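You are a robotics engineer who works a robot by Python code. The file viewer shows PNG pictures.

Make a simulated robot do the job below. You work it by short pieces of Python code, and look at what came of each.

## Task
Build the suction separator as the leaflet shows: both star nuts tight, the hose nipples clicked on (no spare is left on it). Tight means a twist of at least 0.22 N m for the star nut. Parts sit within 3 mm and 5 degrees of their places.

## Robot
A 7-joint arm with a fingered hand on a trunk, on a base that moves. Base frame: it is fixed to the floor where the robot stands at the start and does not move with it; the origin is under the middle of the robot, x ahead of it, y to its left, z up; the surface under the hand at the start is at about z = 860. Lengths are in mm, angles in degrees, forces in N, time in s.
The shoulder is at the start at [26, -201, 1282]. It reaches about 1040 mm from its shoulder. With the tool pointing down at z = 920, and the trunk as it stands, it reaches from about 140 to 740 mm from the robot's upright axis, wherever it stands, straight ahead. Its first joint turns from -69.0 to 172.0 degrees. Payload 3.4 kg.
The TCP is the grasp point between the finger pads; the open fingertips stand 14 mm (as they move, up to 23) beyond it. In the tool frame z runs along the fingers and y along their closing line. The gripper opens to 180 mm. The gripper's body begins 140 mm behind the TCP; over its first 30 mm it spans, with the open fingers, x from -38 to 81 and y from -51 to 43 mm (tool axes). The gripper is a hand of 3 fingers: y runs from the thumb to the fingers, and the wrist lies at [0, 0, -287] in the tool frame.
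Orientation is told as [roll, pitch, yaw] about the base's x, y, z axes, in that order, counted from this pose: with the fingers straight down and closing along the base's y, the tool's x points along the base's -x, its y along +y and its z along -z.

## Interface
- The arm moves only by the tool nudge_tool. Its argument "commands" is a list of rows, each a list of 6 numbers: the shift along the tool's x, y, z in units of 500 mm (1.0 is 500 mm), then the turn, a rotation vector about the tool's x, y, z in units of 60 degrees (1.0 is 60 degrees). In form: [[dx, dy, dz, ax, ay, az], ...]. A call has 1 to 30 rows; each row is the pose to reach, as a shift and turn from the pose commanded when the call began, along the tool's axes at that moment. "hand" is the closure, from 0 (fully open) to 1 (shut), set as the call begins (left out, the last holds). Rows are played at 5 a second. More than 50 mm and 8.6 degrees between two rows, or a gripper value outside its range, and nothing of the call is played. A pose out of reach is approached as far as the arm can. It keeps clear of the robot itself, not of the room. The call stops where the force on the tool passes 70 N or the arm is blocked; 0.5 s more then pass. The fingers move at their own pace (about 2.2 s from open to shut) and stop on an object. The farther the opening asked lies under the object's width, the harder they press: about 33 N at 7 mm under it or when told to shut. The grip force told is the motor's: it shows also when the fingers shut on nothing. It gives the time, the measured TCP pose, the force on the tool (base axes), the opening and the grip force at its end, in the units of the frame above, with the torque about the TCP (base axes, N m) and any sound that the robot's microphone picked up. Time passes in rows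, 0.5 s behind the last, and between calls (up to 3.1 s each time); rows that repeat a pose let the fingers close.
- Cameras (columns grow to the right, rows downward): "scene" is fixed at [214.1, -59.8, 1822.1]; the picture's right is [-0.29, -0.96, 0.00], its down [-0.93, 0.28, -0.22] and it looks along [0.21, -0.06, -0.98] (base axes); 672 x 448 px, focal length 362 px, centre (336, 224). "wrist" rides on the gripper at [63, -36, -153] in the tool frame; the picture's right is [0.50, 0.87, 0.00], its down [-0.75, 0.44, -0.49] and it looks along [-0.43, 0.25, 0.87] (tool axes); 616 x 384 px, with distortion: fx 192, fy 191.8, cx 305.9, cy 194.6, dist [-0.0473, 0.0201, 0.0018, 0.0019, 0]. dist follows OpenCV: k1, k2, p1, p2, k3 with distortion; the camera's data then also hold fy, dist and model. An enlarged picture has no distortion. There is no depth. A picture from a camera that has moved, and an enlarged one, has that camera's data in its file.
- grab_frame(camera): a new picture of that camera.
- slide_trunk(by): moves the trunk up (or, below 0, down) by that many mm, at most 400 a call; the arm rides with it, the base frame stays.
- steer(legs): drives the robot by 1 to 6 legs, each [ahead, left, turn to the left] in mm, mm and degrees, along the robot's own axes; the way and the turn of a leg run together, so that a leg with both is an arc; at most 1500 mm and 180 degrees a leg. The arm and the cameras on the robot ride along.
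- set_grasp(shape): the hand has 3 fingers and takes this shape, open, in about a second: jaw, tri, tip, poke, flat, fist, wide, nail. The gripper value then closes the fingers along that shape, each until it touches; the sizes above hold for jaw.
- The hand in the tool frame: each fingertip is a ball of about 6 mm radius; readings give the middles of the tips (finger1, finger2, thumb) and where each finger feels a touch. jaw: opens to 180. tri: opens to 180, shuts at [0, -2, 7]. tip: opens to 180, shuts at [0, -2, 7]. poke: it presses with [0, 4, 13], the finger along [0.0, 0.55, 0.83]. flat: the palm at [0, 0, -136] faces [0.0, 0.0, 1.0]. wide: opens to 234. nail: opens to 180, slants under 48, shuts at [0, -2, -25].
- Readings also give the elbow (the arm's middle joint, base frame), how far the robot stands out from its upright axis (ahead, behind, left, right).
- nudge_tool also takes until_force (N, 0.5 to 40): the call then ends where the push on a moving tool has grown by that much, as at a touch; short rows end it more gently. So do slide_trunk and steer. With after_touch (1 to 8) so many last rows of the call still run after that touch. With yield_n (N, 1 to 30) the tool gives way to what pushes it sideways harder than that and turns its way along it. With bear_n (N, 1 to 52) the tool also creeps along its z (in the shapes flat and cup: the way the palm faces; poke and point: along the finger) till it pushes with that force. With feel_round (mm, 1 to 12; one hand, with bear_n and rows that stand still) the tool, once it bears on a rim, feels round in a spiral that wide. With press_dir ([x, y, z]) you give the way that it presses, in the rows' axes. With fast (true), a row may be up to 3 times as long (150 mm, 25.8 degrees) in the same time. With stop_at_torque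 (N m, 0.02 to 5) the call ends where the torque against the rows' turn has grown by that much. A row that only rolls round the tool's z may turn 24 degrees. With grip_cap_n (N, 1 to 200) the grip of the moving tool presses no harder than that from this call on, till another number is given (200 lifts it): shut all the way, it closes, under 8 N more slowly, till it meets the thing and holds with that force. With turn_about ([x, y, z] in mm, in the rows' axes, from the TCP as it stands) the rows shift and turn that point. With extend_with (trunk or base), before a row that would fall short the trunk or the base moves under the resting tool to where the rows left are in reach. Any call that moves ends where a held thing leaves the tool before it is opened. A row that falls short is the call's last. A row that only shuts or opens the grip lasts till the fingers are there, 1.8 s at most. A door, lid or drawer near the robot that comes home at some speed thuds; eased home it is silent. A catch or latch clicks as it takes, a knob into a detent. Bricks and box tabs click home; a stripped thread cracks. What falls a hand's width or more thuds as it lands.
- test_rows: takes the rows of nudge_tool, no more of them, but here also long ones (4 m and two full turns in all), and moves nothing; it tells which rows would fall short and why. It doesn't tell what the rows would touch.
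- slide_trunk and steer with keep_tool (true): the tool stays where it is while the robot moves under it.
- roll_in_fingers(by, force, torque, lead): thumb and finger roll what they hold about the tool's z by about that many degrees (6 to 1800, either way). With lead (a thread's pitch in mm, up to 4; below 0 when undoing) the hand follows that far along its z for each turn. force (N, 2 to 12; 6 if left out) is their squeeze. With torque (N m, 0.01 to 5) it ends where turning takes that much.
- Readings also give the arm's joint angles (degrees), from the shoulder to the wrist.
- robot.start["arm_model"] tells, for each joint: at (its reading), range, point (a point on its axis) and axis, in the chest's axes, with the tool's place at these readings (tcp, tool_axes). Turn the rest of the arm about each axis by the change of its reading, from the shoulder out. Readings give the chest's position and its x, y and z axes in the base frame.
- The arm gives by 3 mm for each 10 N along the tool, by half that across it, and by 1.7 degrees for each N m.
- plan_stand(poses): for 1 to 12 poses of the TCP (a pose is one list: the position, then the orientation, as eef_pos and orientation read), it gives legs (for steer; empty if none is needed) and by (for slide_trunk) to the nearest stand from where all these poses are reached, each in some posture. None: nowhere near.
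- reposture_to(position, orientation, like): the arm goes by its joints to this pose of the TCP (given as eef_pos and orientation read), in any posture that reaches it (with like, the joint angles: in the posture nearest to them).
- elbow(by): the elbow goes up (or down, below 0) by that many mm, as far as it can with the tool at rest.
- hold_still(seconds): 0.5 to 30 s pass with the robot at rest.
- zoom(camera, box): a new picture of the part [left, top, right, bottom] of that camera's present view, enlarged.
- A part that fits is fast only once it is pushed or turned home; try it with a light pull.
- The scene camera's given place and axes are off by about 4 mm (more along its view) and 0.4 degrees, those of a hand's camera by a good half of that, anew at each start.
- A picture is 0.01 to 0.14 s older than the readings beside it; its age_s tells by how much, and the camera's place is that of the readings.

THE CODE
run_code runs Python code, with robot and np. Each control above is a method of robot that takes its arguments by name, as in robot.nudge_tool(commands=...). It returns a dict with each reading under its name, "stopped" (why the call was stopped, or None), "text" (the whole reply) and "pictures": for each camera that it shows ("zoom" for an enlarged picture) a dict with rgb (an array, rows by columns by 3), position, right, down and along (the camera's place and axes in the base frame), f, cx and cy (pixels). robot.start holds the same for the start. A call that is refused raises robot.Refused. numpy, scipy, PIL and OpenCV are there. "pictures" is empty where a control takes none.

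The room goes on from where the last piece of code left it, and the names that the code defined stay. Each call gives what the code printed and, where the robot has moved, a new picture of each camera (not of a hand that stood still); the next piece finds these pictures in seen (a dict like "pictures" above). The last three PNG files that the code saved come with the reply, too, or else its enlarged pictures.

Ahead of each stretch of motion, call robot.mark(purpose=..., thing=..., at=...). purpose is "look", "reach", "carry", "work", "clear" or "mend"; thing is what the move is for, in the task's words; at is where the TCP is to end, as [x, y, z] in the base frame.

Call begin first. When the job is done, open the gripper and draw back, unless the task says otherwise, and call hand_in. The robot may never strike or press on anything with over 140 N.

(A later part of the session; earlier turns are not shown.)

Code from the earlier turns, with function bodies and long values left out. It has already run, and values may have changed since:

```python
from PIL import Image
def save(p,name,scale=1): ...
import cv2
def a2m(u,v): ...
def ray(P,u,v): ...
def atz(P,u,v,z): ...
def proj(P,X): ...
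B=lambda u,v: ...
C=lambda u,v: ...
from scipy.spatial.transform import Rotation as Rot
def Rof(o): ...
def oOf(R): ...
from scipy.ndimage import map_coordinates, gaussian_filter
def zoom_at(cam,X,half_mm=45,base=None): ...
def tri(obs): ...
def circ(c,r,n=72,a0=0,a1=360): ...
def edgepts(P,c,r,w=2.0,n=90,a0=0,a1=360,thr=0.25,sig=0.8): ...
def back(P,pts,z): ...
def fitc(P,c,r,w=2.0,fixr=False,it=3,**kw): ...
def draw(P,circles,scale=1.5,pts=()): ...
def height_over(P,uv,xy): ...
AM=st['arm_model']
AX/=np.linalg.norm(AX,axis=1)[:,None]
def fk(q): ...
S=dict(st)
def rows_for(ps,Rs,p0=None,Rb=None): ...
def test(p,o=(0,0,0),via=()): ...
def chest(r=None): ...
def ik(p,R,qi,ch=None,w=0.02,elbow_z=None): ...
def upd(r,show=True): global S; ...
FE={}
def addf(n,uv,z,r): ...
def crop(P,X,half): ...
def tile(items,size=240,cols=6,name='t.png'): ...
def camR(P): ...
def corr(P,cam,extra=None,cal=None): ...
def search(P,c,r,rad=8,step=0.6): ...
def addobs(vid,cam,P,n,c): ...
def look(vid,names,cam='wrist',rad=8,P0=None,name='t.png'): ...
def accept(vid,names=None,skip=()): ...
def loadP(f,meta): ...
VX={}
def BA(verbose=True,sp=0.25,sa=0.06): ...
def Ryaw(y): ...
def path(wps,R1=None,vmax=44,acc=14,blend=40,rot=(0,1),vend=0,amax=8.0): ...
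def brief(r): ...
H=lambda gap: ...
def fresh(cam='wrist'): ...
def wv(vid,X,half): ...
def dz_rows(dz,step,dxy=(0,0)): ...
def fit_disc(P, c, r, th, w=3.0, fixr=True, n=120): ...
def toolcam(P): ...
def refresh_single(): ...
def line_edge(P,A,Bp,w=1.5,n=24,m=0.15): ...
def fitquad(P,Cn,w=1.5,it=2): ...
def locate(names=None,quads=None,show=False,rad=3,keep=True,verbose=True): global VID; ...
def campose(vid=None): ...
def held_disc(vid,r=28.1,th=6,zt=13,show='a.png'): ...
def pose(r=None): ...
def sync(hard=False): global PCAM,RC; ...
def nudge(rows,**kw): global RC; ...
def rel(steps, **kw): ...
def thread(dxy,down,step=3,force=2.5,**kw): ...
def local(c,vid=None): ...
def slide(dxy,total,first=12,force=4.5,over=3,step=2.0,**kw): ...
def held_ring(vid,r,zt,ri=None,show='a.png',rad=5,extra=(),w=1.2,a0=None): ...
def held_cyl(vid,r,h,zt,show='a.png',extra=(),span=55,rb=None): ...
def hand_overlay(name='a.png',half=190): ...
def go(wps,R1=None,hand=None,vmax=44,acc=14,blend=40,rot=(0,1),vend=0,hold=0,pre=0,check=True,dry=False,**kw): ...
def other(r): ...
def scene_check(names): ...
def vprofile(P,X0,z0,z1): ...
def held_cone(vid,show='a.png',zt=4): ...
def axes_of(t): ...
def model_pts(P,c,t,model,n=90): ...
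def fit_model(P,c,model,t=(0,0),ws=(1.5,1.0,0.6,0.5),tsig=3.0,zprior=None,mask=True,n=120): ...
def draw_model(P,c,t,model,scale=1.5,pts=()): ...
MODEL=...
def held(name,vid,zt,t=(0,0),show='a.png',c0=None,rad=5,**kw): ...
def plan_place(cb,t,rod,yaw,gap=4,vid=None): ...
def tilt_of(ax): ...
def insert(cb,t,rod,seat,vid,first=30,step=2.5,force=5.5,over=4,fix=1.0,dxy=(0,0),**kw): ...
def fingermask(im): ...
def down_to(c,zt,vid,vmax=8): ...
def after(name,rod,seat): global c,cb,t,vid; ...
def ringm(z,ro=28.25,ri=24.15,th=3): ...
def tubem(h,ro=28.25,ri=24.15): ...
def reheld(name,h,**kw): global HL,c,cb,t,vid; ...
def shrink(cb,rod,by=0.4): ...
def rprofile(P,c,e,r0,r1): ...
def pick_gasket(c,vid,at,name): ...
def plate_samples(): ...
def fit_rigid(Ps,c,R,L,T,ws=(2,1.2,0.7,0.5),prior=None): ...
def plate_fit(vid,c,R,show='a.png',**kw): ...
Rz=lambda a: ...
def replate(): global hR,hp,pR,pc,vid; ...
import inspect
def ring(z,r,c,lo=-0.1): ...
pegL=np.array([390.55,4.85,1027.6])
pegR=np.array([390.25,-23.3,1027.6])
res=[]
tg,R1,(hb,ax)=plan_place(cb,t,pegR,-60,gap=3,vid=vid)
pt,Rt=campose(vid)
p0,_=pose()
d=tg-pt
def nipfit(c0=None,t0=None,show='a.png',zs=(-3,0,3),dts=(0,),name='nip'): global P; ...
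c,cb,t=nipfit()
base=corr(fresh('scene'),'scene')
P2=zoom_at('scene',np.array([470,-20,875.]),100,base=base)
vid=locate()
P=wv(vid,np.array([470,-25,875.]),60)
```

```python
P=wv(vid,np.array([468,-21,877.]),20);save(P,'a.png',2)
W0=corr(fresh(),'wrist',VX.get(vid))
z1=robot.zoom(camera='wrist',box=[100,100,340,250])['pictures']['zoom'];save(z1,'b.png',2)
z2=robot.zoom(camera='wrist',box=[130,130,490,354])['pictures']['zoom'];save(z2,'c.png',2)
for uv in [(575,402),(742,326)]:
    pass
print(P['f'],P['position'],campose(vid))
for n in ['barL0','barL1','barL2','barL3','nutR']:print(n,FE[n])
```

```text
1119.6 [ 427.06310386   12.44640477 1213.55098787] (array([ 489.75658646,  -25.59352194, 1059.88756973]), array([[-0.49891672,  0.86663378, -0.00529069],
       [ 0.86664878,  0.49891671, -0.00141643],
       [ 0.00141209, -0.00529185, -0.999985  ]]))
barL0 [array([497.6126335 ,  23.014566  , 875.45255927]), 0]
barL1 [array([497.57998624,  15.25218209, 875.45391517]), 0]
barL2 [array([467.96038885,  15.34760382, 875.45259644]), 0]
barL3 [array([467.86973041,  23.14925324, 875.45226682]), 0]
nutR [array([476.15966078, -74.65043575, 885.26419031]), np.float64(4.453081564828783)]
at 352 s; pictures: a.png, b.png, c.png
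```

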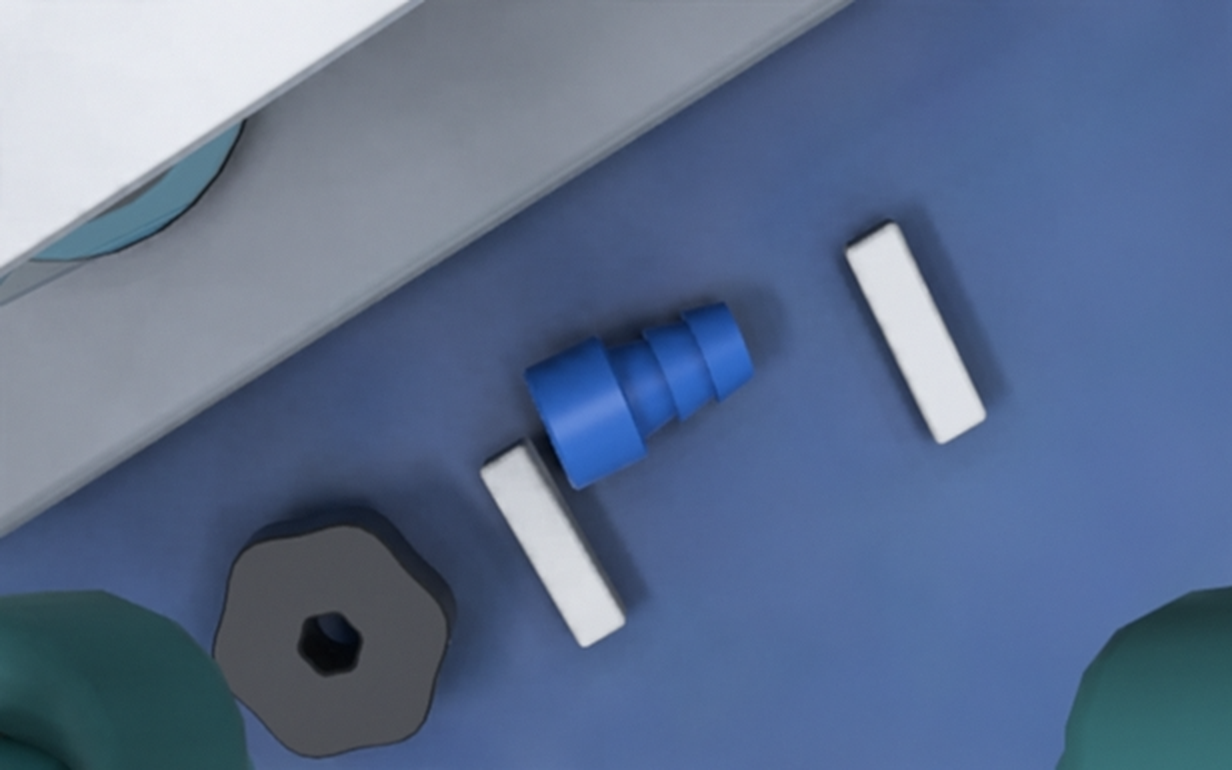

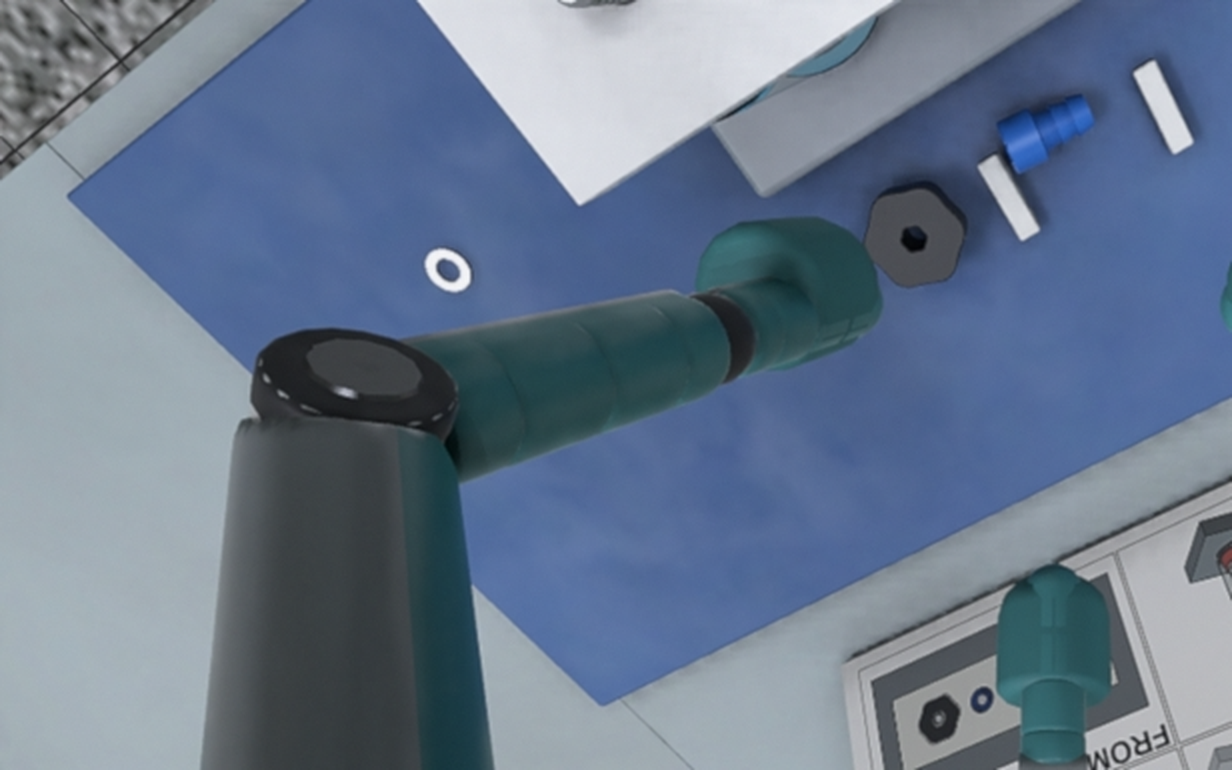

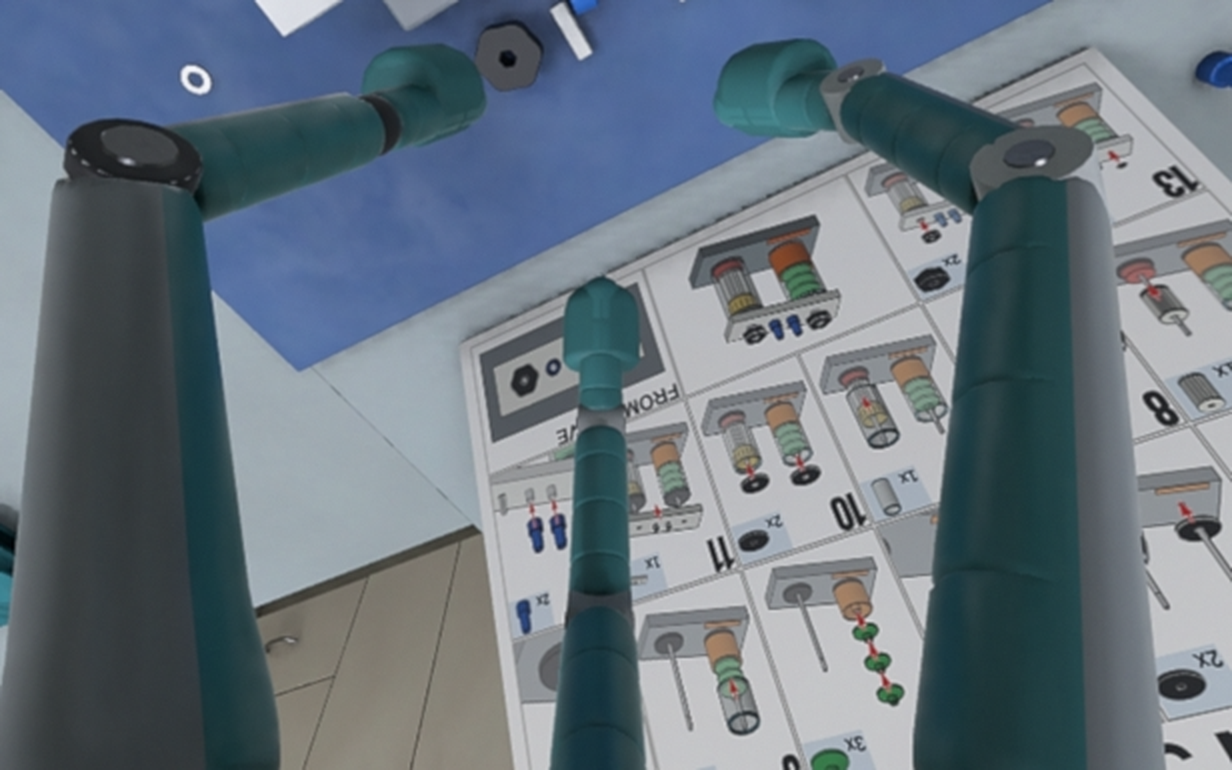

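```python
pt,Rt=campose(vid)
Z2=corr(z2,'wrist',VX.get(vid))
def rayt(Pz,u,v):
    d=Pz['along']+Pz['right']*(u-Pz['cx'])/Pz['f']+Pz['down']*(v-Pz['cy'])/Pz['f']
    return Rt.T@(Pz['position']-pt),Rt.T@d
for nm,(u,v),ang in [('thumb knuckle',(138,147),-90),('f1 knuckle',(1030,153),30),('f1 distal',(852,72),30),('thumb dist',(385,112),-90)]:
    o,d=rayt(Z2,u/2,v/2);e=np.array([np.cos(np.radians(ang)),np.sin(np.radians(ang)),0]);n=np.array([-e[1],e[0],0]);n*=np.sign(n@o)
    for w in (5,8):
        X=o+d*(w-n@o)/(n@d);print(nm,w,'radius',round(X@e,1),'z',round(X[2],1))
# nipple from its corners
cor={(-30,9.1):[(526,371),(577,488)],(-18.25,9.1):[(599,337),(646,456)],(-12,6.7):[(643,331),(682,420)],(-6,6.7):[(681,315),(719,401)],(0,5.47):[(725,303),(754,372)]}
for (z,r),pp in cor.items():
    X=np.array([atz(P,u/2-.25,v/2-.25,877.) for u,v in pp]);print(z,X.mean(0).round(2),round(np.linalg.norm(X[0]-X[1])/2,2))
base=corr(fresh('scene'),'scene')
P2=corr(zoom_at('scene',np.array([468,-21,877.]),20,base=base),'scene');Q=crop(P2,np.array([468,-21,877.]),40);save(Q,'b.png',5)
def nipdraw(P,top,a,scale):
    a=a/np.linalg.norm(a);e1=np.cross(a,[0,0,1.]) if abs(a[2])<.9 else np.cross(a,[1.,0,0]);e1/=np.linalg.norm(e1);e2=np.cross(a,e1)
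    im=draw(P,[],scale);th=np.linspace(0,2*np.pi,50)
    for z,r in [(0,5.47),(-6,6.7),(-12,6.7),(-18.25,9.1),(-30,9.1)]:
        X=top+a*z+r*(np.cos(th)[:,None]*e1+np.sin(th)[:,None]*e2)
        for u,v in proj(P,X):cv2.circle(im,(int(round((u+.5)*scale-.5)),int(round((v+.5)*scale-.5))),1,(255,255,0),-1)
    return im
```

```text
thumb knuckle 5 radius 73.2 z -74.4
thumb knuckle 8 radius 71.3 z -78.4
f1 knuckle 5 radius 71.0 z -73.0
f1 knuckle 8 radius 69.3 z -77.1
f1 distal 5 radius 63.8 z -21.7
f1 distal 8 radius 62.5 z -28.4
thumb dist 5 radius 52.3 z -31.0
thumb dist 8 radius 51.5 z -37.2
-30 [467.86 -32.1  877.  ] 8.74
-18.25 [469.06 -20.98 877.  ] 8.69
-12 [469.4 -14.6 877. ] 6.57
-6 [470.01  -8.83 877.  ] 6.34
0 [470.39  -2.66 877.  ] 5.02
at 352 s; pictures: b.png
```

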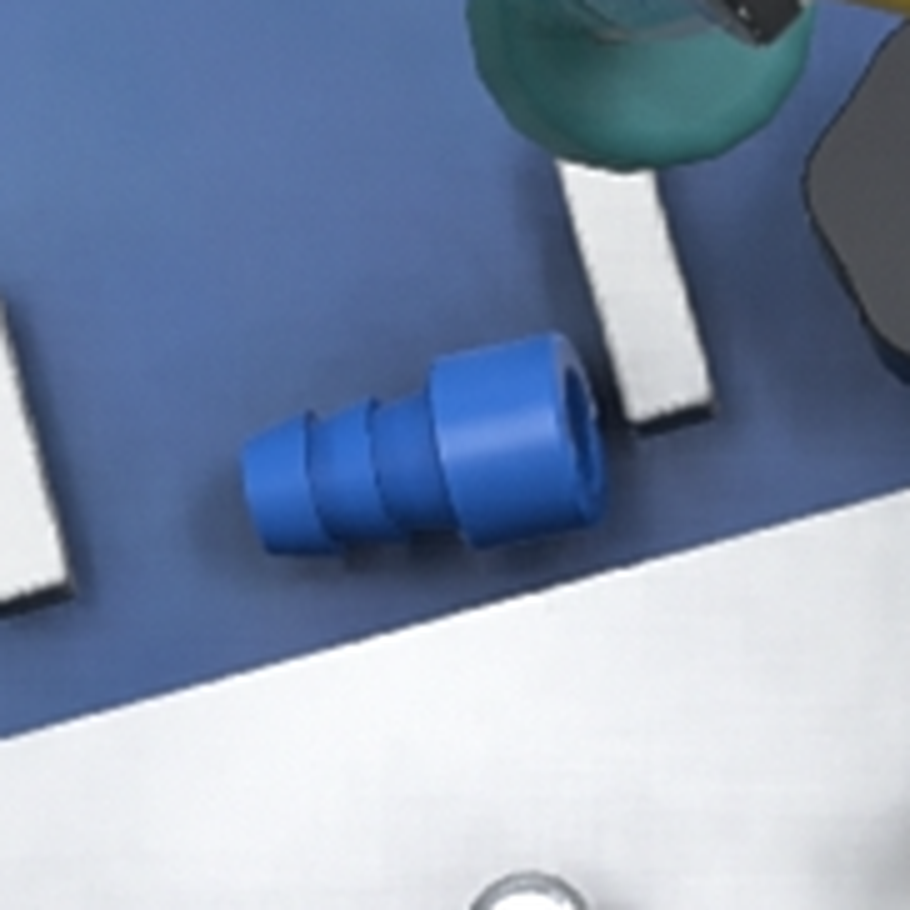

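```python
ntop=np.array([470.85,-2.8,873.4]);nbot=np.array([467.6,-31.8,879.1]);na=(ntop-nbot)/np.linalg.norm(ntop-nbot)
ah=na*[1,1,0];ah/=np.linalg.norm(ah);az=np.degrees(np.arctan2(ah[1],ah[0]));print(az)
side=np.cross(ah,[0,0,1.])   # toward +x
Rp=Rot.from_rotvec(-side*2,degrees=True).as_matrix()@Rot.from_rotvec(ah*6,degrees=True).as_matrix()@Ryaw(az-150)
print(oOf(Rp),Rp[:,2])
bc=ntop-ah*6.8;bc[2]=868+9.0
tp=bc-Rp@[0,0,7];print(tp)
robot.mark(purpose='mend',thing='hose nipple',at=[float(x) for x in tp])
hov=tp+[1.5,0,21]
go([[503,-12,1010],[494,-9,925],hov],Rp,hand=H(22),rot=(0,0.6),blend=[30,14],vmax=36)
vid=locate()
P=wv(vid,(ntop+nbot)/2,30);Image.fromarray(nipdraw(P,ntop,na,2)).save('a.png')
```

```text
83.60560223477242
[ -6.19687046   1.26109845 -66.5674908 ] [-0.1077437  -0.02285087 -0.99391606]
[470.8468779   -9.39773986 883.95741242]
354.5 | [472.7, -10.1, 905.2] | [-6.3, 1.1, -66.4] | [-0.5, -0.4, 0.0] | [-0.02, -0.02, -0.04] | 21.4 | 0.1 | [[15.2, 8.6, 7.4], [-15.8, 9.7, 6.4], [-0.2, -17.2, 6.9]] | [70.6, 50.1, -81.2, 112.1, 80.1, -93.0, 37.5] | [245.1, -260.9, 1218.2]
   > joints allow a turn about the tool's z of: [130.0, -210.0]
w62 [ 0.12  0.13  0.09 -0.01  0.02 -0.01] {'washR': 0.1}
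at 354 s; pictures: scene, wrist, a.png
```

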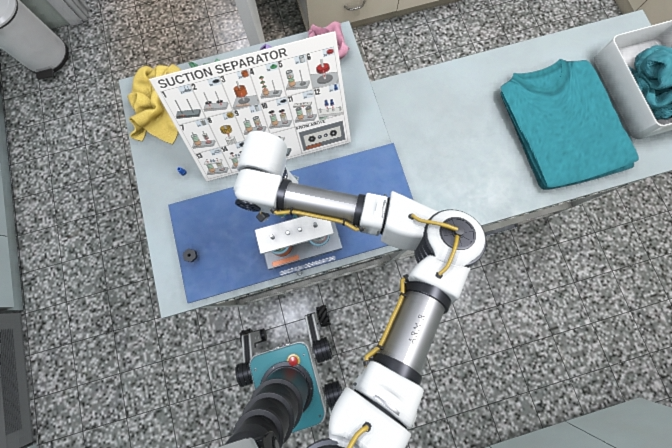

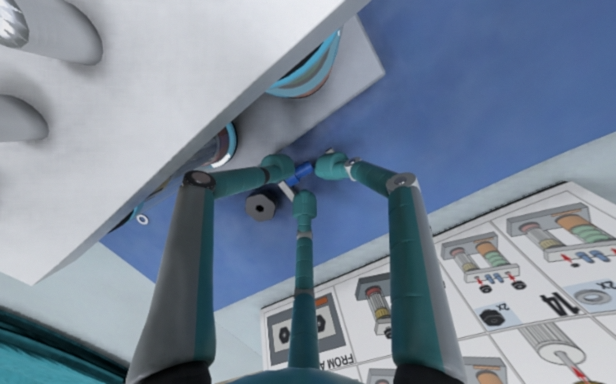

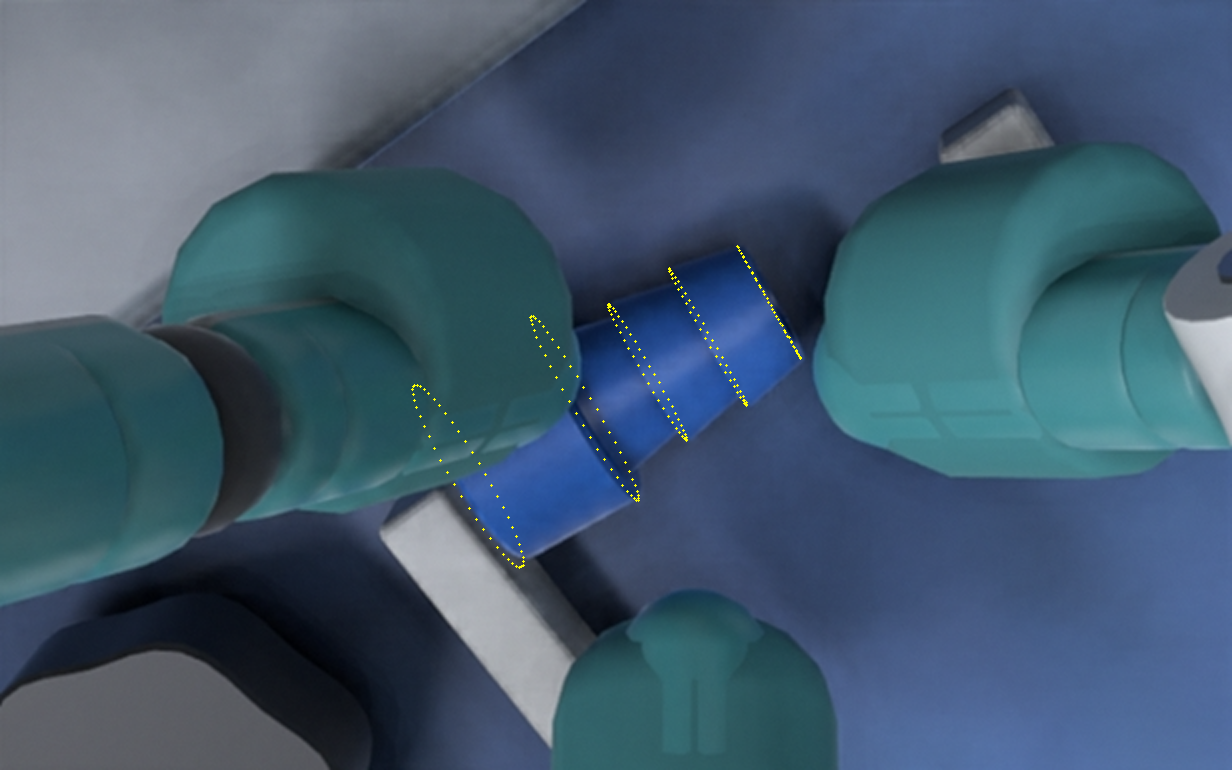

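```python
pt,Rt=campose(vid);p0,_=pose();d=tp-pt;print(pt,d)
go([p0+[d[0],d[1],d[2]*0.35],p0+d],None,vmax=5,acc=3,blend=3,check=False,until_force=5)
vid=locate();pt,Rt=campose(vid);print(pt-tp)
P=wv(vid,(ntop+nbot)/2,30);Image.fromarray(nipdraw(P,ntop,na,2)).save('a.png')
```

```text
[473.50305737  -9.32239991 905.14000657] [ -2.65617947  -0.07533995 -21.18259415]
356.0 | [470.1, -11.0, 885.0] | [-6.4, 1.2, -66.5] | [0.4, -0.9, 0.8] | [0.02, 0.03, 0.01] | 21.3 | 0.0 | [[14.4, 7.9, 6.6], [-15.8, 9.7, 6.4], [-0.2, -17.2, 6.9]] | [69.7, 50.1, -83.3, 111.6, 78.6, -90.7, 37.4] | [245.8, -262.1, 1211.1]
   > touch: [[21.1, 16.8, 7.6], -, -]
   > joints allow a turn about the tool's z of: [140.0, -210.0]
w63 [-0.27 -0.16 -0.22  0.01 -0.04  0.02] {'washR': 0.1}
[-0.60398653 -0.52495346  0.91101158]
at 356 s; pictures: scene, wrist, a.png
```

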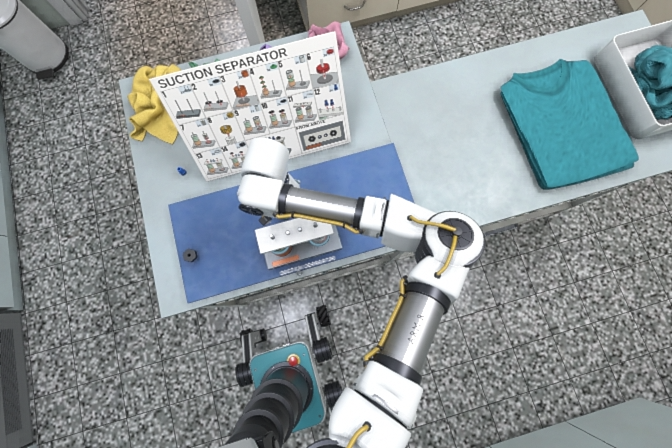

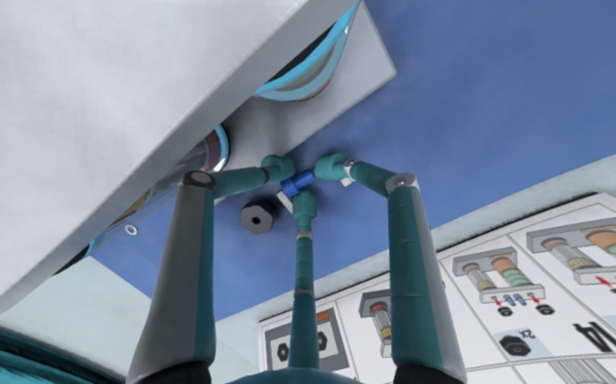

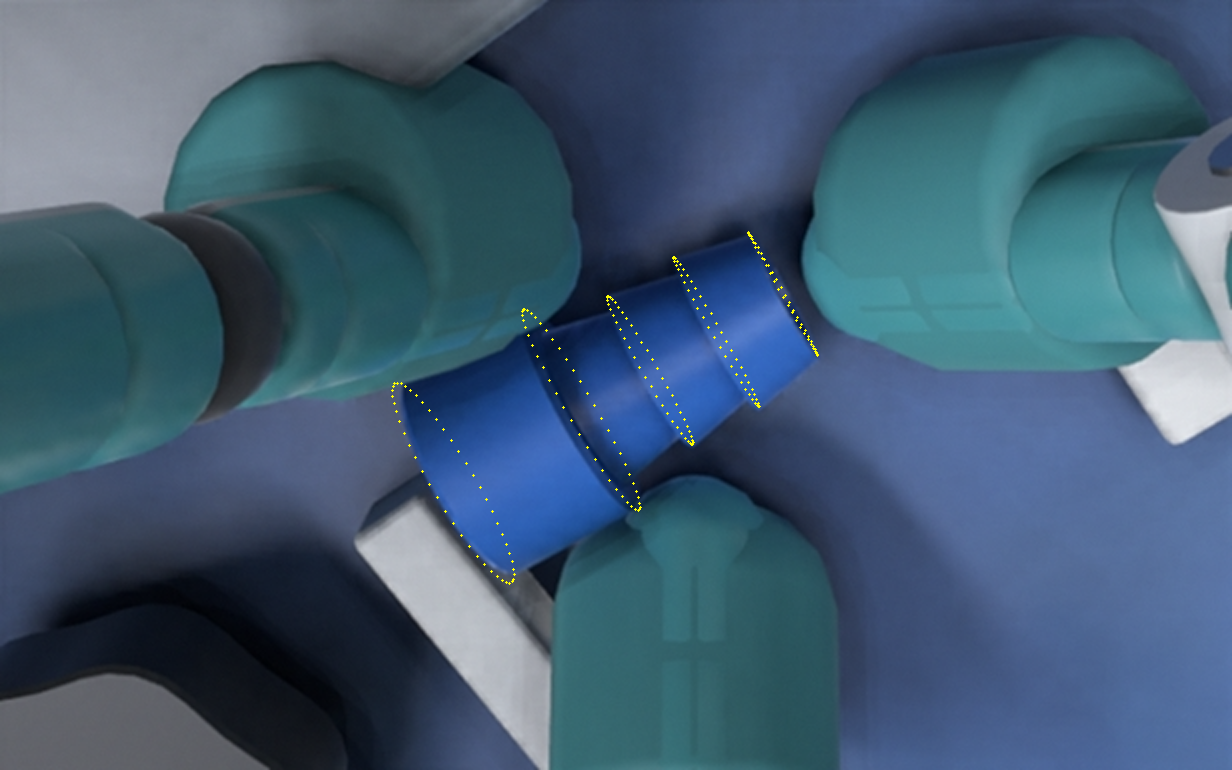

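```python
rel([[0.4,1.0,-0.4],[0.4,1.2,-0.8],[0.4,1.2,-0.8],[0.4,1.2,-0.8],[0.4,1.2,-0.8]],hand=H(4),grip_cap_n=5)
vid=locate();pt,Rt=campose(vid);print(pt-tp)
P=wv(vid,(ntop+nbot)/2,30);Image.fromarray(nipdraw(P,ntop,na,2)).save('a.png')
```

```text
357.5 | [471.1, -8.2, 883.4] | [-6.3, 1.1, -66.4] | [0.7, -0.6, 0.4] | [0.0, 0.03, 0.01] | 9.1 | 3.5 | [[7.5, 4.3, 6.9], [-9.7, 5.7, 6.7], [-0.2, -10.4, 7.0]] | [69.6, 49.9, -83.3, 111.4, 78.5, -90.6, 37.5] | [243.0, -255.4, 1211.1]
   > mean force: [-0.13, 0.05, 0.46]
   > touch: [[4.4, 2.6, 6.8], [-8.3, 2.7, 6.4], [-1.4, -6.5, 7.1]]
   > joints allow a turn about the tool's z of: [140.0, -210.0]
w64 [-0.26 -0.49 -0.15  0.04 -0.03  0.04] {'washR': 0.1}
[-0.20703863  0.77761826 -0.59402512]
at 358 s; pictures: scene, wrist, a.png
```

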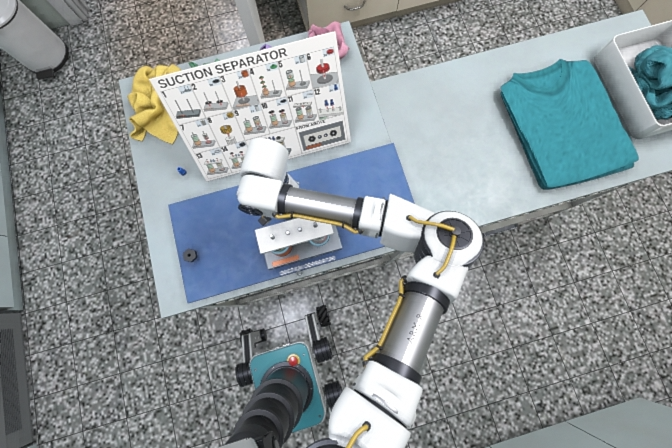

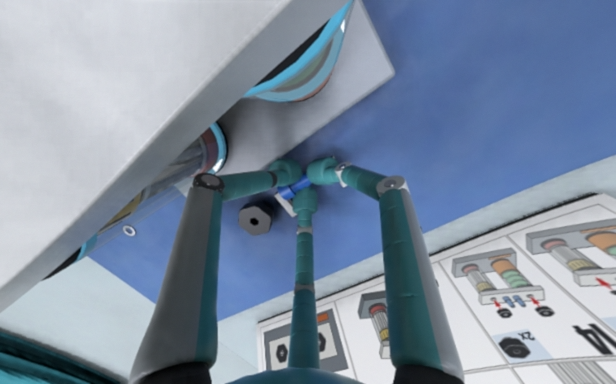

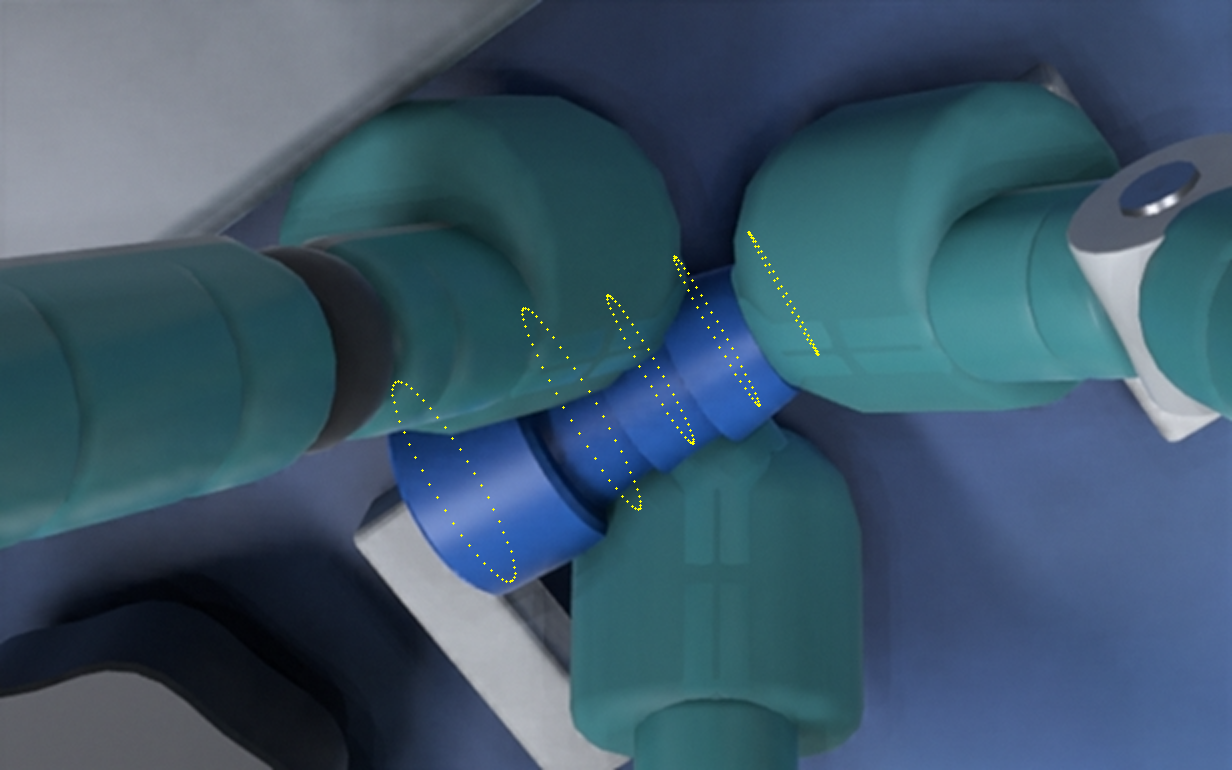

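```python
from scipy.optimize import least_squares
def ringpts(top,a,z,r,n=120):
    a=a/np.linalg.norm(a);e1=np.cross(a,[0,0,1.]) if abs(a[2])<.9 else np.cross(a,[1.,0,0]);e1/=np.linalg.norm(e1);e2=np.cross(a,e1)
    th=np.linspace(0,2*np.pi,n);E=np.cos(th)[:,None]*e1+np.sin(th)[:,None]*e2
    return top+a*z+r*E,E
picks={(-30,8.95):[(390,455),(398,487),(420,535),(455,572),(490,593)],(-18.25,8.95):[(517,422),(530,455),(555,492),(585,522),(603,533)],(-12,6.6):[(608,385),(618,415),(640,450),(665,470)],(-6,6.6):[(665,345),(678,380),(705,418),(735,440)]}
def f(x):
    top=x[:3];a=np.array([np.cos(x[4])*np.cos(x[3]),np.cos(x[4])*np.sin(x[3]),np.sin(x[4])]);out=[]
    for (z,r),pp in picks.items():
        X,E=ringpts(top,a,z,r,720);vis=((P['position']-X)*E).sum(1)/np.linalg.norm(P['position']-X,axis=1)>-0.25
        uv=proj(P,X[vis])*2+.5
        for p in pp:out.append(np.min(np.linalg.norm(uv-p,axis=1)))
    tl=local(top+a*3.0,vid)
    return np.r_[np.array(out)/2,(tl[2]-7)/1.0]
best=min((least_squares(f,np.r_[ntop+[0,-1,3],np.radians(azz),np.radians(el)],diff_step=None,x_scale=[1,1,1,.05,.05]) for azz in (80,88) for el in (-5,5,15)),key=lambda s:s.cost)
x=best.x;top=x[:3];a=np.array([np.cos(x[4])*np.cos(x[3]),np.cos(x[4])*np.sin(x[3]),np.sin(x[4])]);print(top,np.degrees(x[3:]),best.cost)
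Image.fromarray(nipdraw(P,top,a,2)).save('a.png')
hb=Rt.T@(top-30*a-pt);ax=Rt.T@a;print('bottom in tool',hb,'axis',ax,'top',local(top,vid))
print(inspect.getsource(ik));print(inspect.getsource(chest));print(robot.start['arm_model'])
```

```text
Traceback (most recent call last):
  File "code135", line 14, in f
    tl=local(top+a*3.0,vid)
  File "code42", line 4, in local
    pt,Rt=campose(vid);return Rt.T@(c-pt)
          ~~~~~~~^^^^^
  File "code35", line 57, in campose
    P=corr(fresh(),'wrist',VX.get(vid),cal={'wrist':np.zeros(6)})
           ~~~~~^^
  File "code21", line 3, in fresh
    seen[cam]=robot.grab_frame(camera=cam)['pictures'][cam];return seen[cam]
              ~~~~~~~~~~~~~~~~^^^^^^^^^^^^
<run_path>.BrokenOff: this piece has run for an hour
at 358 s; pictures: none, as the robot has not moved
```

```python
import time
pt,Rt=campose(vid)
def f(x):
    top=x[:3];a=np.array([np.cos(x[4])*np.cos(x[3]),np.cos(x[4])*np.sin(x[3]),np.sin(x[4])]);out=[]
    for (z,r),pp in picks.items():
        X,E=ringpts(top,a,z,r,720);vis=((P['position']-X)*E).sum(1)/np.linalg.norm(P['position']-X,axis=1)>-0.25
        uv=proj(P,X[vis])*2+.5
        for p in pp:out.append(np.min(np.linalg.norm(uv-p,axis=1)))
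    tl=Rt.T@(top+a*3.0-pt)
    return np.r_[np.array(out)/2,(tl[2]-7)/1.0]
t0=time.time()
best=min((least_squares(f,np.r_[ntop+[0,-1,3],np.radians(azz),np.radians(el)],x_scale=[1,1,1,.05,.05],max_nfev=60) for azz in (80,88) for el in (-5,5,15)),key=lambda s:s.cost)
x=best.x;top=x[:3];a=np.array([np.cos(x[4])*np.cos(x[3]),np.cos(x[4])*np.sin(x[3]),np.sin(x[4])]);print(top,np.degrees(x[3:]),best.cost,time.time()-t0)
Image.fromarray(nipdraw(P,top,a,2)).save('a.png')
hb=Rt.T@(top-30*a-pt);ax=Rt.T@a;print('bottom in tool',hb,'axis',ax,'top',Rt.T@(top-pt))
print(robot.start['arm_model'])
```

```text
[471.76268698  -4.44393606 877.34835259] [85.16415012  3.58265886] 18.617429646281295 6.490104675292969
bottom in tool [-23.11515169 -10.64640863   8.65553784] axis [ 0.87893898  0.46695621 -0.09704725] top [3.2530177  3.36227767 5.74412046]
{'at': [36.49, 111.95, -16.31, 131.3, 116.93, -93.44, -57.77], 'range': [[-66.0, 170.0], [-23.0, 147.0], [-147.0, 147.0], [2.0, 144.0], [-164.0, 164.0], [-115.0, 115.0], [-172.0, 172.0]], 'point': [[18.7, -118.5, 1.3], [18.7, -193.5, 1.7], [-7.0, -300.3, 37.0], [-37.2, -553.0, 131.0], [72.8, -516.9, 154.1], [311.8, -444.1, 172.5], [312.9, -444.7, 117.5]], 'axis': [[-0.0001, -1.0, 0.0058], [-0.8034, -0.0034, -0.5954], [-0.2227, -0.9257, 0.3057], [-0.3044, 0.3639, 0.8803], [0.8428, 0.5336, 0.0708], [0.5337, -0.8455, 0.0196], [0.0197, -0.0107, -0.9997]], 'slides': [False, False, False, False, False, False, False], 'tcp': [317.4, -447.1, -114.6], 'tool_axes': [[-0.9998, -0.0008, -0.0196], [-0.0006, 0.9999, -0.0107], [0.0197, -0.0107, -0.9997]]}
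at 358 s; pictures: a.png
```

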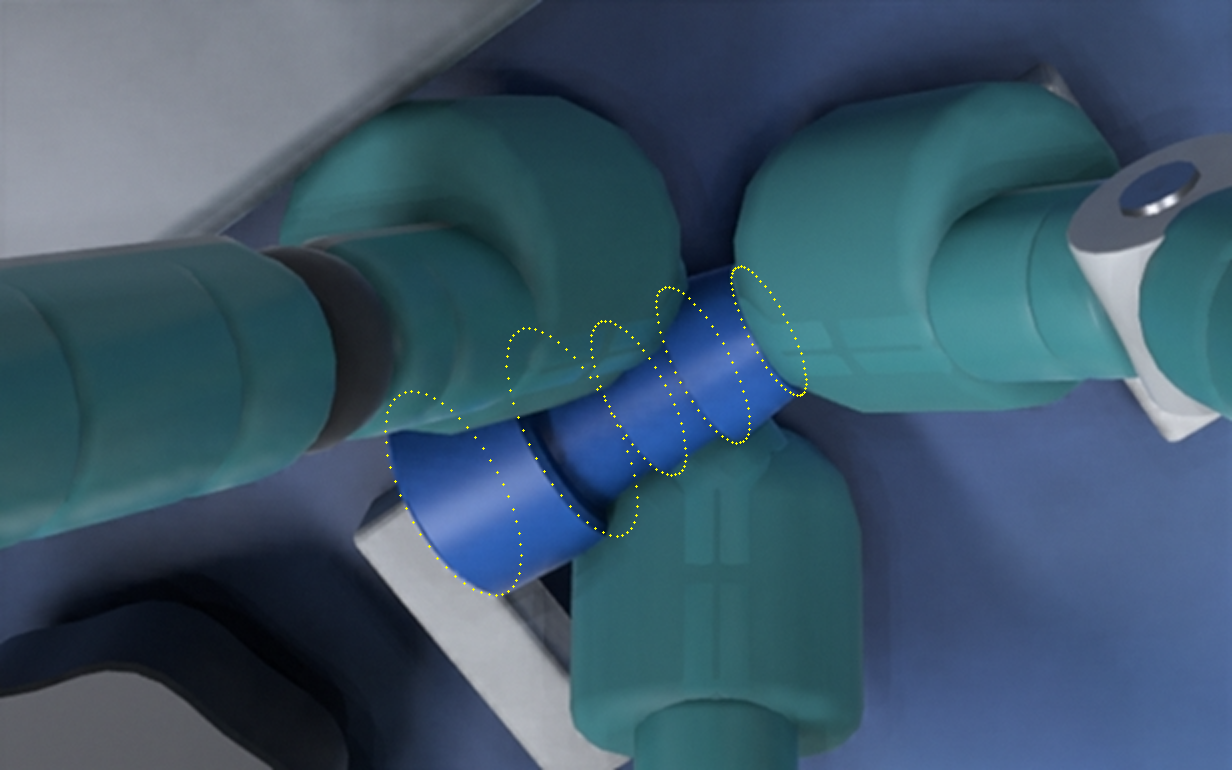

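```python
q0=np.array(S['joint angles'],float)
def Rstand(azim,resid):
    # tool pose whose nipple axis leans 'resid' degrees forward (away from the hand), hand pointing along azim
    h=np.array([np.cos(np.radians(azim)),np.sin(np.radians(azim)),0]);up=np.array([0,0,1.])
    aw=np.cos(np.radians(resid))*up+np.sin(np.radians(resid))*h
    zt=np.array([0,0,1.]);u=zt-(zt@ax)*ax;u/=np.linalg.norm(u)
    uw=np.cos(np.radians(resid))*h-np.sin(np.radians(resid))*up
    return np.stack([aw,uw,np.cross(aw,uw)],1)@np.stack([ax,u,np.cross(ax,u)],1).T
q,e,js=ik(pt,Rt,q0);print(q.round(1),js.round(0))
for spot in [(470,-170),(520,-150),(420,-170)]:
  for azim in (20,40,60,83):
    R1=Rstand(azim,12);p1=np.array([spot[0],spot[1],868+2.0])-R1@hb
    ps,Rs=path([[505,-15,930],[520,-100,960],p1+[0,0,25]],R1,rot=(0.2,1))
    q=q0.copy()
    for p_,R_ in zip(ps[::2]+[p1],Rs[::2]+[R1]):q,e,js=ik(p_,R_,q)
    print(spot,azim,len(ps),q.round(0),round(e,1),'elbow',js[3].round(0),'j5',js[4].round(0),'j6',js[5].round(0))
```

```text
[  79.4  -19.2 -119.9   90.3   27.5 -105.   126.3] [[-9.000e+00  9.100e+01  1.305e+03]
 [-9.000e+00  1.600e+01  1.305e+03]
 [ 5.100e+01 -6.300e+01  1.246e+03]
 [ 2.180e+02 -2.270e+02  1.109e+03]
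 [ 3.080e+02 -1.520e+02  1.120e+03]
 [ 5.020e+02 -1.000e+00  1.169e+03]
 [ 4.960e+02 -3.000e+00  1.114e+03]]
(470, -170) 20 20 [ -1. -23. -50. 101.  38. -18. 121.] 0.0 elbow [-150. -234. 1047.] j5 [ -35. -240. 1022.] j6 [ 212. -262.  983.]
(470, -170) 40 18 [ 12. -23. -42.  86.  68. -51.  89.] 0.0 elbow [ -91. -237. 1025.] j5 [  20. -277. 1015.] j6 [ 259. -345.  983.]
(470, -170) 60 16 [ 28. -13. -52.  65.  82. -72.  74.] 0.0 elbow [  -6. -280. 1058.] j5 [ 100. -330. 1040.] j6 [ 332. -407.  983.]
(470, -170) 83 15 [ 59. -12. -75.  36.  81. -99.  59.] 0.0 elbow [ 125. -276. 1091.] j5 [ 221. -338. 1062.] j6 [ 435. -442.  983.]
(520, -150) 20 20 [  9. -23. -59.  98.  25. -19. 132.] 0.0 elbow [-104. -230. 1023.] j5 [  12. -229. 1002.] j6 [ 262. -242.  983.]
(520, -150) 40 18 [ 20. -20. -51.  83.  66. -46.  92.] 0.0 elbow [ -49. -248. 1026.] j5 [  65. -278. 1015.] j6 [ 309. -325.  983.]
(520, -150) 60 16 [ 38. -14. -61.  61.  80. -70.  75.] 0.0 elbow [  39. -273. 1054.] j5 [ 146. -319. 1037.] j6 [ 382. -387.  983.]
(520, -150) 83 15 [  70.  -18.  -79.   25.   75. -101.   58.] 0.0 elbow [ 182. -248. 1098.] j5 [ 276. -311. 1065.] j6 [ 485. -422.  983.]
(420, -170) 20 20 [-11. -23. -45. 106.  47. -15. 113.] 0.0 elbow [-194. -236. 1078.] j5 [ -80. -244. 1046.] j6 [ 162. -262.  983.]
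(420, -170) 40 18 [  2. -23. -37.  90.  73. -50.  86.] 0.0 elbow [-138. -239. 1046.] j5 [ -28. -280. 1030.] j6 [ 209. -345.  983.]
(420, -170) 60 16 [ 18. -16. -43.  72.  81. -74.  75.] 0.0 elbow [ -53. -270. 1049.] j5 [  51. -322. 1033.] j6 [ 282. -407.  983.]
(420, -170) 83 15 [ 45.  -7. -71.  48.  88. -95.  60.] 0.0 elbow [  65. -298. 1094.] j5 [ 165. -355. 1066.] j6 [ 385. -442.  983.]
at 358 s; pictures: none, as the robot has not moved
```

```python
q0=np.array(AM['at'],float);qn=np.array(S['joint angles'],float)
q,e,js=ik(pt,Rt,qn);print(q.round(1),js[3].round(0),S['elbow'])
def j6low(q):
    cp,cR=chest();R=np.eye(3)
    for i in range(5):R=R@Rot.from_rotvec(AX[i]*np.radians(q[i]-q0[i])).as_matrix()
    a6=cR@R@AX[5];_,_,js=fk(q);w=cR@js[5]+cp
    endp=w-a6*125;return a6.round(2),(endp[2]-45*np.sqrt(1-a6[2]**2)).round(0)
for spot in [(470,-170),(520,-150)]:
  for azim in (20,40,60,83):
    R1=Rstand(azim,12);p1=np.array([spot[0],spot[1],868+2.0])-R1@hb
    ps,Rs=path([[505,-15,930],[520,-100,960],p1+[0,0,25]],R1,rot=(0.2,1))
    q=qn.copy()
    for p_,R_ in zip(ps[::2]+[p1],Rs[::2]+[R1]):q,e,js=ik(p_,R_,q)
    print(spot,azim,len(ps),q.round(0),round(e,1),'elbow',js[3].round(0),'j6',js[5].round(0),j6low(q))
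```

```text
[ 69.4  50.3 -83.2 110.9  78.6 -90.1  36.5] [ 243. -260. 1210.] [243.0, -255.4, 1211.1]
(470, -170) 20 20 [ 35.  89. -87. 121. 104.  33.  26.] 0.0 elbow [  13. -368. 1275.] j6 [ 212. -262.  983.] (array([ 0.11, -0.82, -0.56]), np.float64(1016.0))
(470, -170) 40 18 [ 120.  101. -147.  107.  164.  -24.  -38.] 32.5 elbow [ -47. -365. 1254.] j6 [ 244. -336. 1036.] (array([-0.41, -0.11, -0.91]), np.float64(1131.0))
(470, -170) 60 16 [ 15.  75. -38.  78. 164. -59. -47.] 0.0 elbow [  44. -352. 1200.] j6 [ 332. -407.  983.] (array([-0.43, -0.08, -0.9 ]), np.float64(1076.0))
(470, -170) 83 15 [ 44.  61. -55.  51. 149. -92. -49.] 0.0 elbow [ 147. -308. 1164.] j6 [ 435. -442.  983.] (array([-0.38, -0.24, -0.89]), np.float64(1075.0))
(520, -150) 20 20 [-26.  52.  -6. 111.  16.  -1.  90.] 0.0 elbow [ -87. -286. 1078.] j6 [ 262. -242.  983.] (array([ 0.43, -0.78,  0.44]), np.float64(888.0))
(520, -150) 40 18 [ -6.  74. -18.  95. 164. -29. -42.] 0.0 elbow [   8. -351. 1187.] j6 [ 309. -325.  983.] (array([-0.38, -0.01, -0.93]), np.float64(1082.0))
(520, -150) 60 16 [ 34.  71. -56.  73. 164. -57. -45.] 0.0 elbow [  87. -341. 1192.] j6 [ 382. -387.  983.] (array([-0.4 , -0.1 , -0.91]), np.float64(1078.0))
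(520, -150) 83 15 [ 49.  52. -51.  40. 141. -95. -46.] 0.0 elbow [ 195. -273. 1150.] j6 [ 485. -422.  983.] (array([-0.35, -0.25, -0.91]), np.float64(1077.0))
at 358 s; pictures: none, as the robot has not moved
```

```python
spot=np.array([515.,-140,868])
R1=Rstand(80,11);p1=spot+[0,0,1.8]-R1@hb;print(p1,oOf(R1))
robot.mark(purpose='mend',thing='hose nipple',at=[float(x) for x in p1])
p0,_=pose()
wps=[p0+[1.5,0,16],[515,-15,925],[522,-90,945],p1+[0,0,12]]
go(wps,R1,rot=(0.25,0.97),blend=[8,25,40],vmax=22,acc=7,dry=True)
go(wps,R1,rot=(0.25,0.97),blend=[8,25,40],vmax=22,acc=7)
vid=locate();pt,Rt=campose(vid)
top=pt+Rt@(hb+30*ax);a=Rt@ax;print(top,a,pt+Rt@hb)
P=wv(vid,top-15*a,30);Image.fromarray(nipdraw(P,top,a,2)).save('a.png')
```

```text
[ 513.39648767 -140.783883    896.62142549] [ 57.61896915  57.82627691 -38.22568184]
17 every row is in reach
fingertips at the last pose, as now bent (base frame): [[515.0, -133.0, 914.0], [524.0, -138.0, 901.0], [505.0, -135.0, 902.0]]
361.5 | [513.8, -141.0, 907.8] | [57.4, 57.9, -38.7] | [0.5, 0.7, -0.6] | [0.02, 0.0, 0.02] | 8.7 | 4.8 | [[6.1, 3.1, 7.4], [-9.1, 5.0, 7.6], [-0.2, -10.4, 7.0]] | [44.7, 59.9, -53.3, 55.9, 148.7, -84.5, -42.8] | [151.8, -305.1, 1161.3]
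   > touch: [[3.6, 1.5, 7.2], [-8.2, 3.5, 7.4], [-1.5, -8.5, 6.2]]
   > joints allow a turn about the tool's z of: [220.0, -140.0]
w65 [0. 0. 0. 0. 0. 0.] {}
[ 515.73720544 -135.41057681  910.60921321] [0.03584817 0.18920249 0.98128351] [ 514.66176038 -141.08665163  881.17070794]
at 362 s; pictures: scene, wrist, a.png
```

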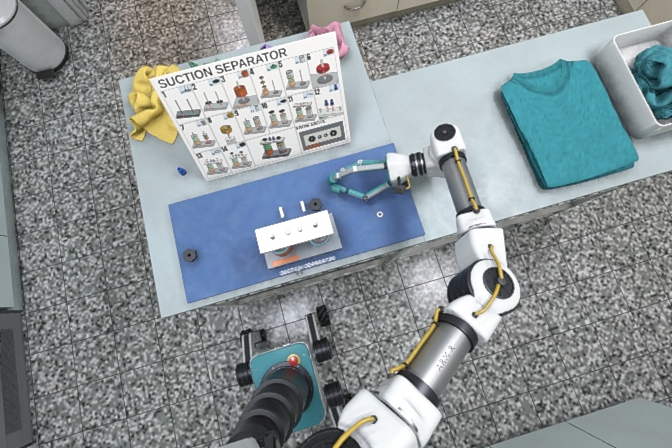

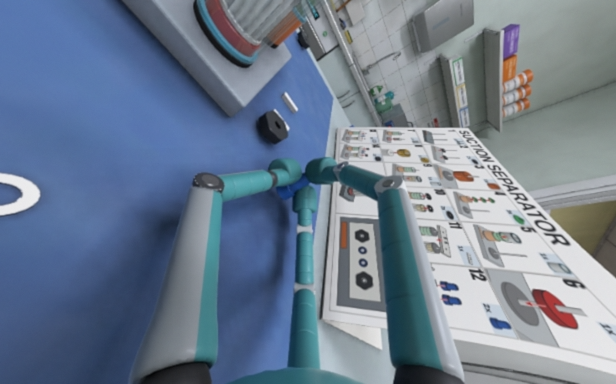

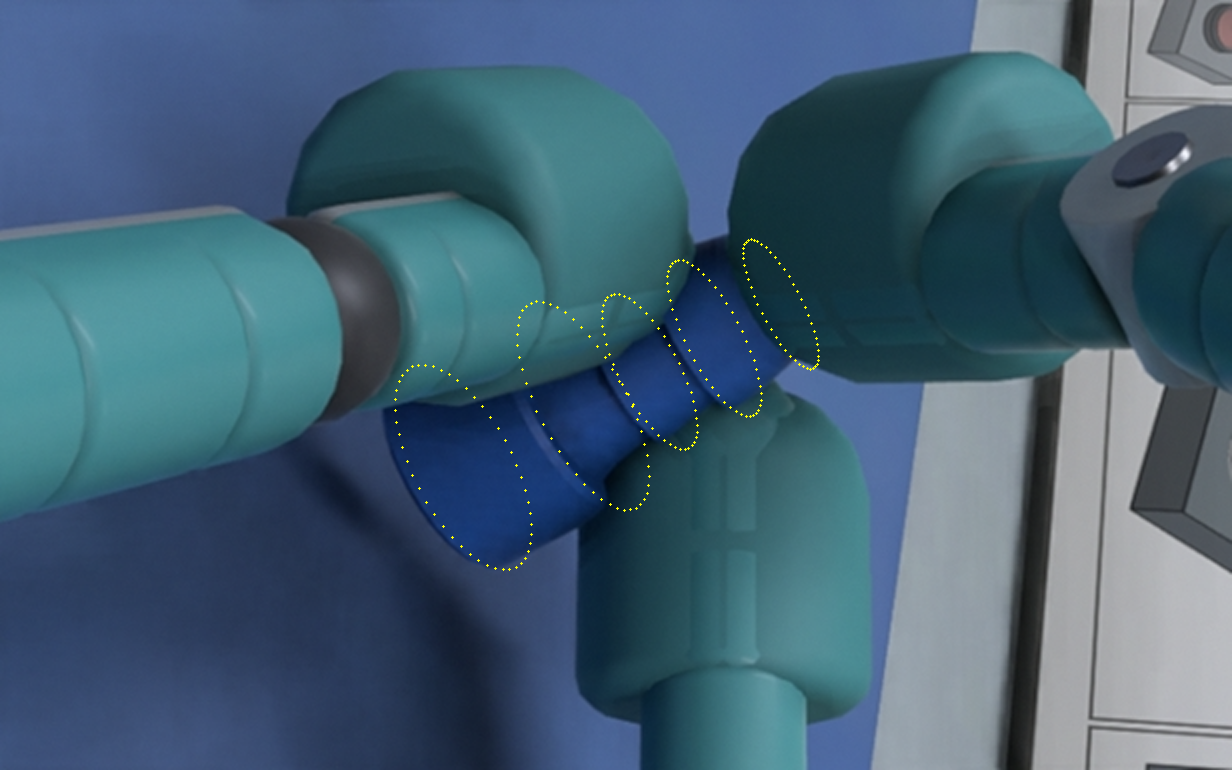

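```python
r=rel([[0,0,-3],[0,0,-7],[0,0,-9.5],[0,0,-10.6]],until_force=4.5)
vid=locate();pt,Rt=campose(vid)
top=pt+Rt@(hb+29*ax);a=Rt@ax;print(top,a,top-30*a)
P=wv(vid,top-15*a,30);Image.fromarray(nipdraw(P,top,a,2)).save('a.png')
base=corr(fresh('scene'),'scene');P2=corr(zoom_at('scene',top,20,base=base),'scene');Q=crop(P2,top-15*a,40);Image.fromarray(nipdraw(Q,top,a,5)).save('b.png')
```

```text
362.7 | [513.5, -142.1, 898.4] | [57.3, 57.9, -38.7] | [-0.6, -1.1, 0.2] | [0.0, 0.03, -0.03] | 8.7 | 4.9 | [[6.1, 3.1, 7.4], [-9.1, 5.0, 7.6], [-0.2, -10.4, 7.0]] | [44.5, 58.6, -53.0, 53.7, 147.9, -85.3, -43.8] | [155.0, -302.6, 1155.0]
   > touch: [[3.4, 0.7, 5.8], [-7.7, 1.5, 7.3], [-1.6, -8.1, 6.7]]
   > joints allow a turn about the tool's z of: [220.0, -140.0]
w66 [0. 0. 0. 0. 0. 0.] {}
[ 516.69664989 -134.86275714  898.92515829] [0.03554776 0.18927975 0.98127954] [ 515.63021715 -140.54114964  869.48677212]
at 363 s; pictures: scene, wrist, a.png, b.png
```

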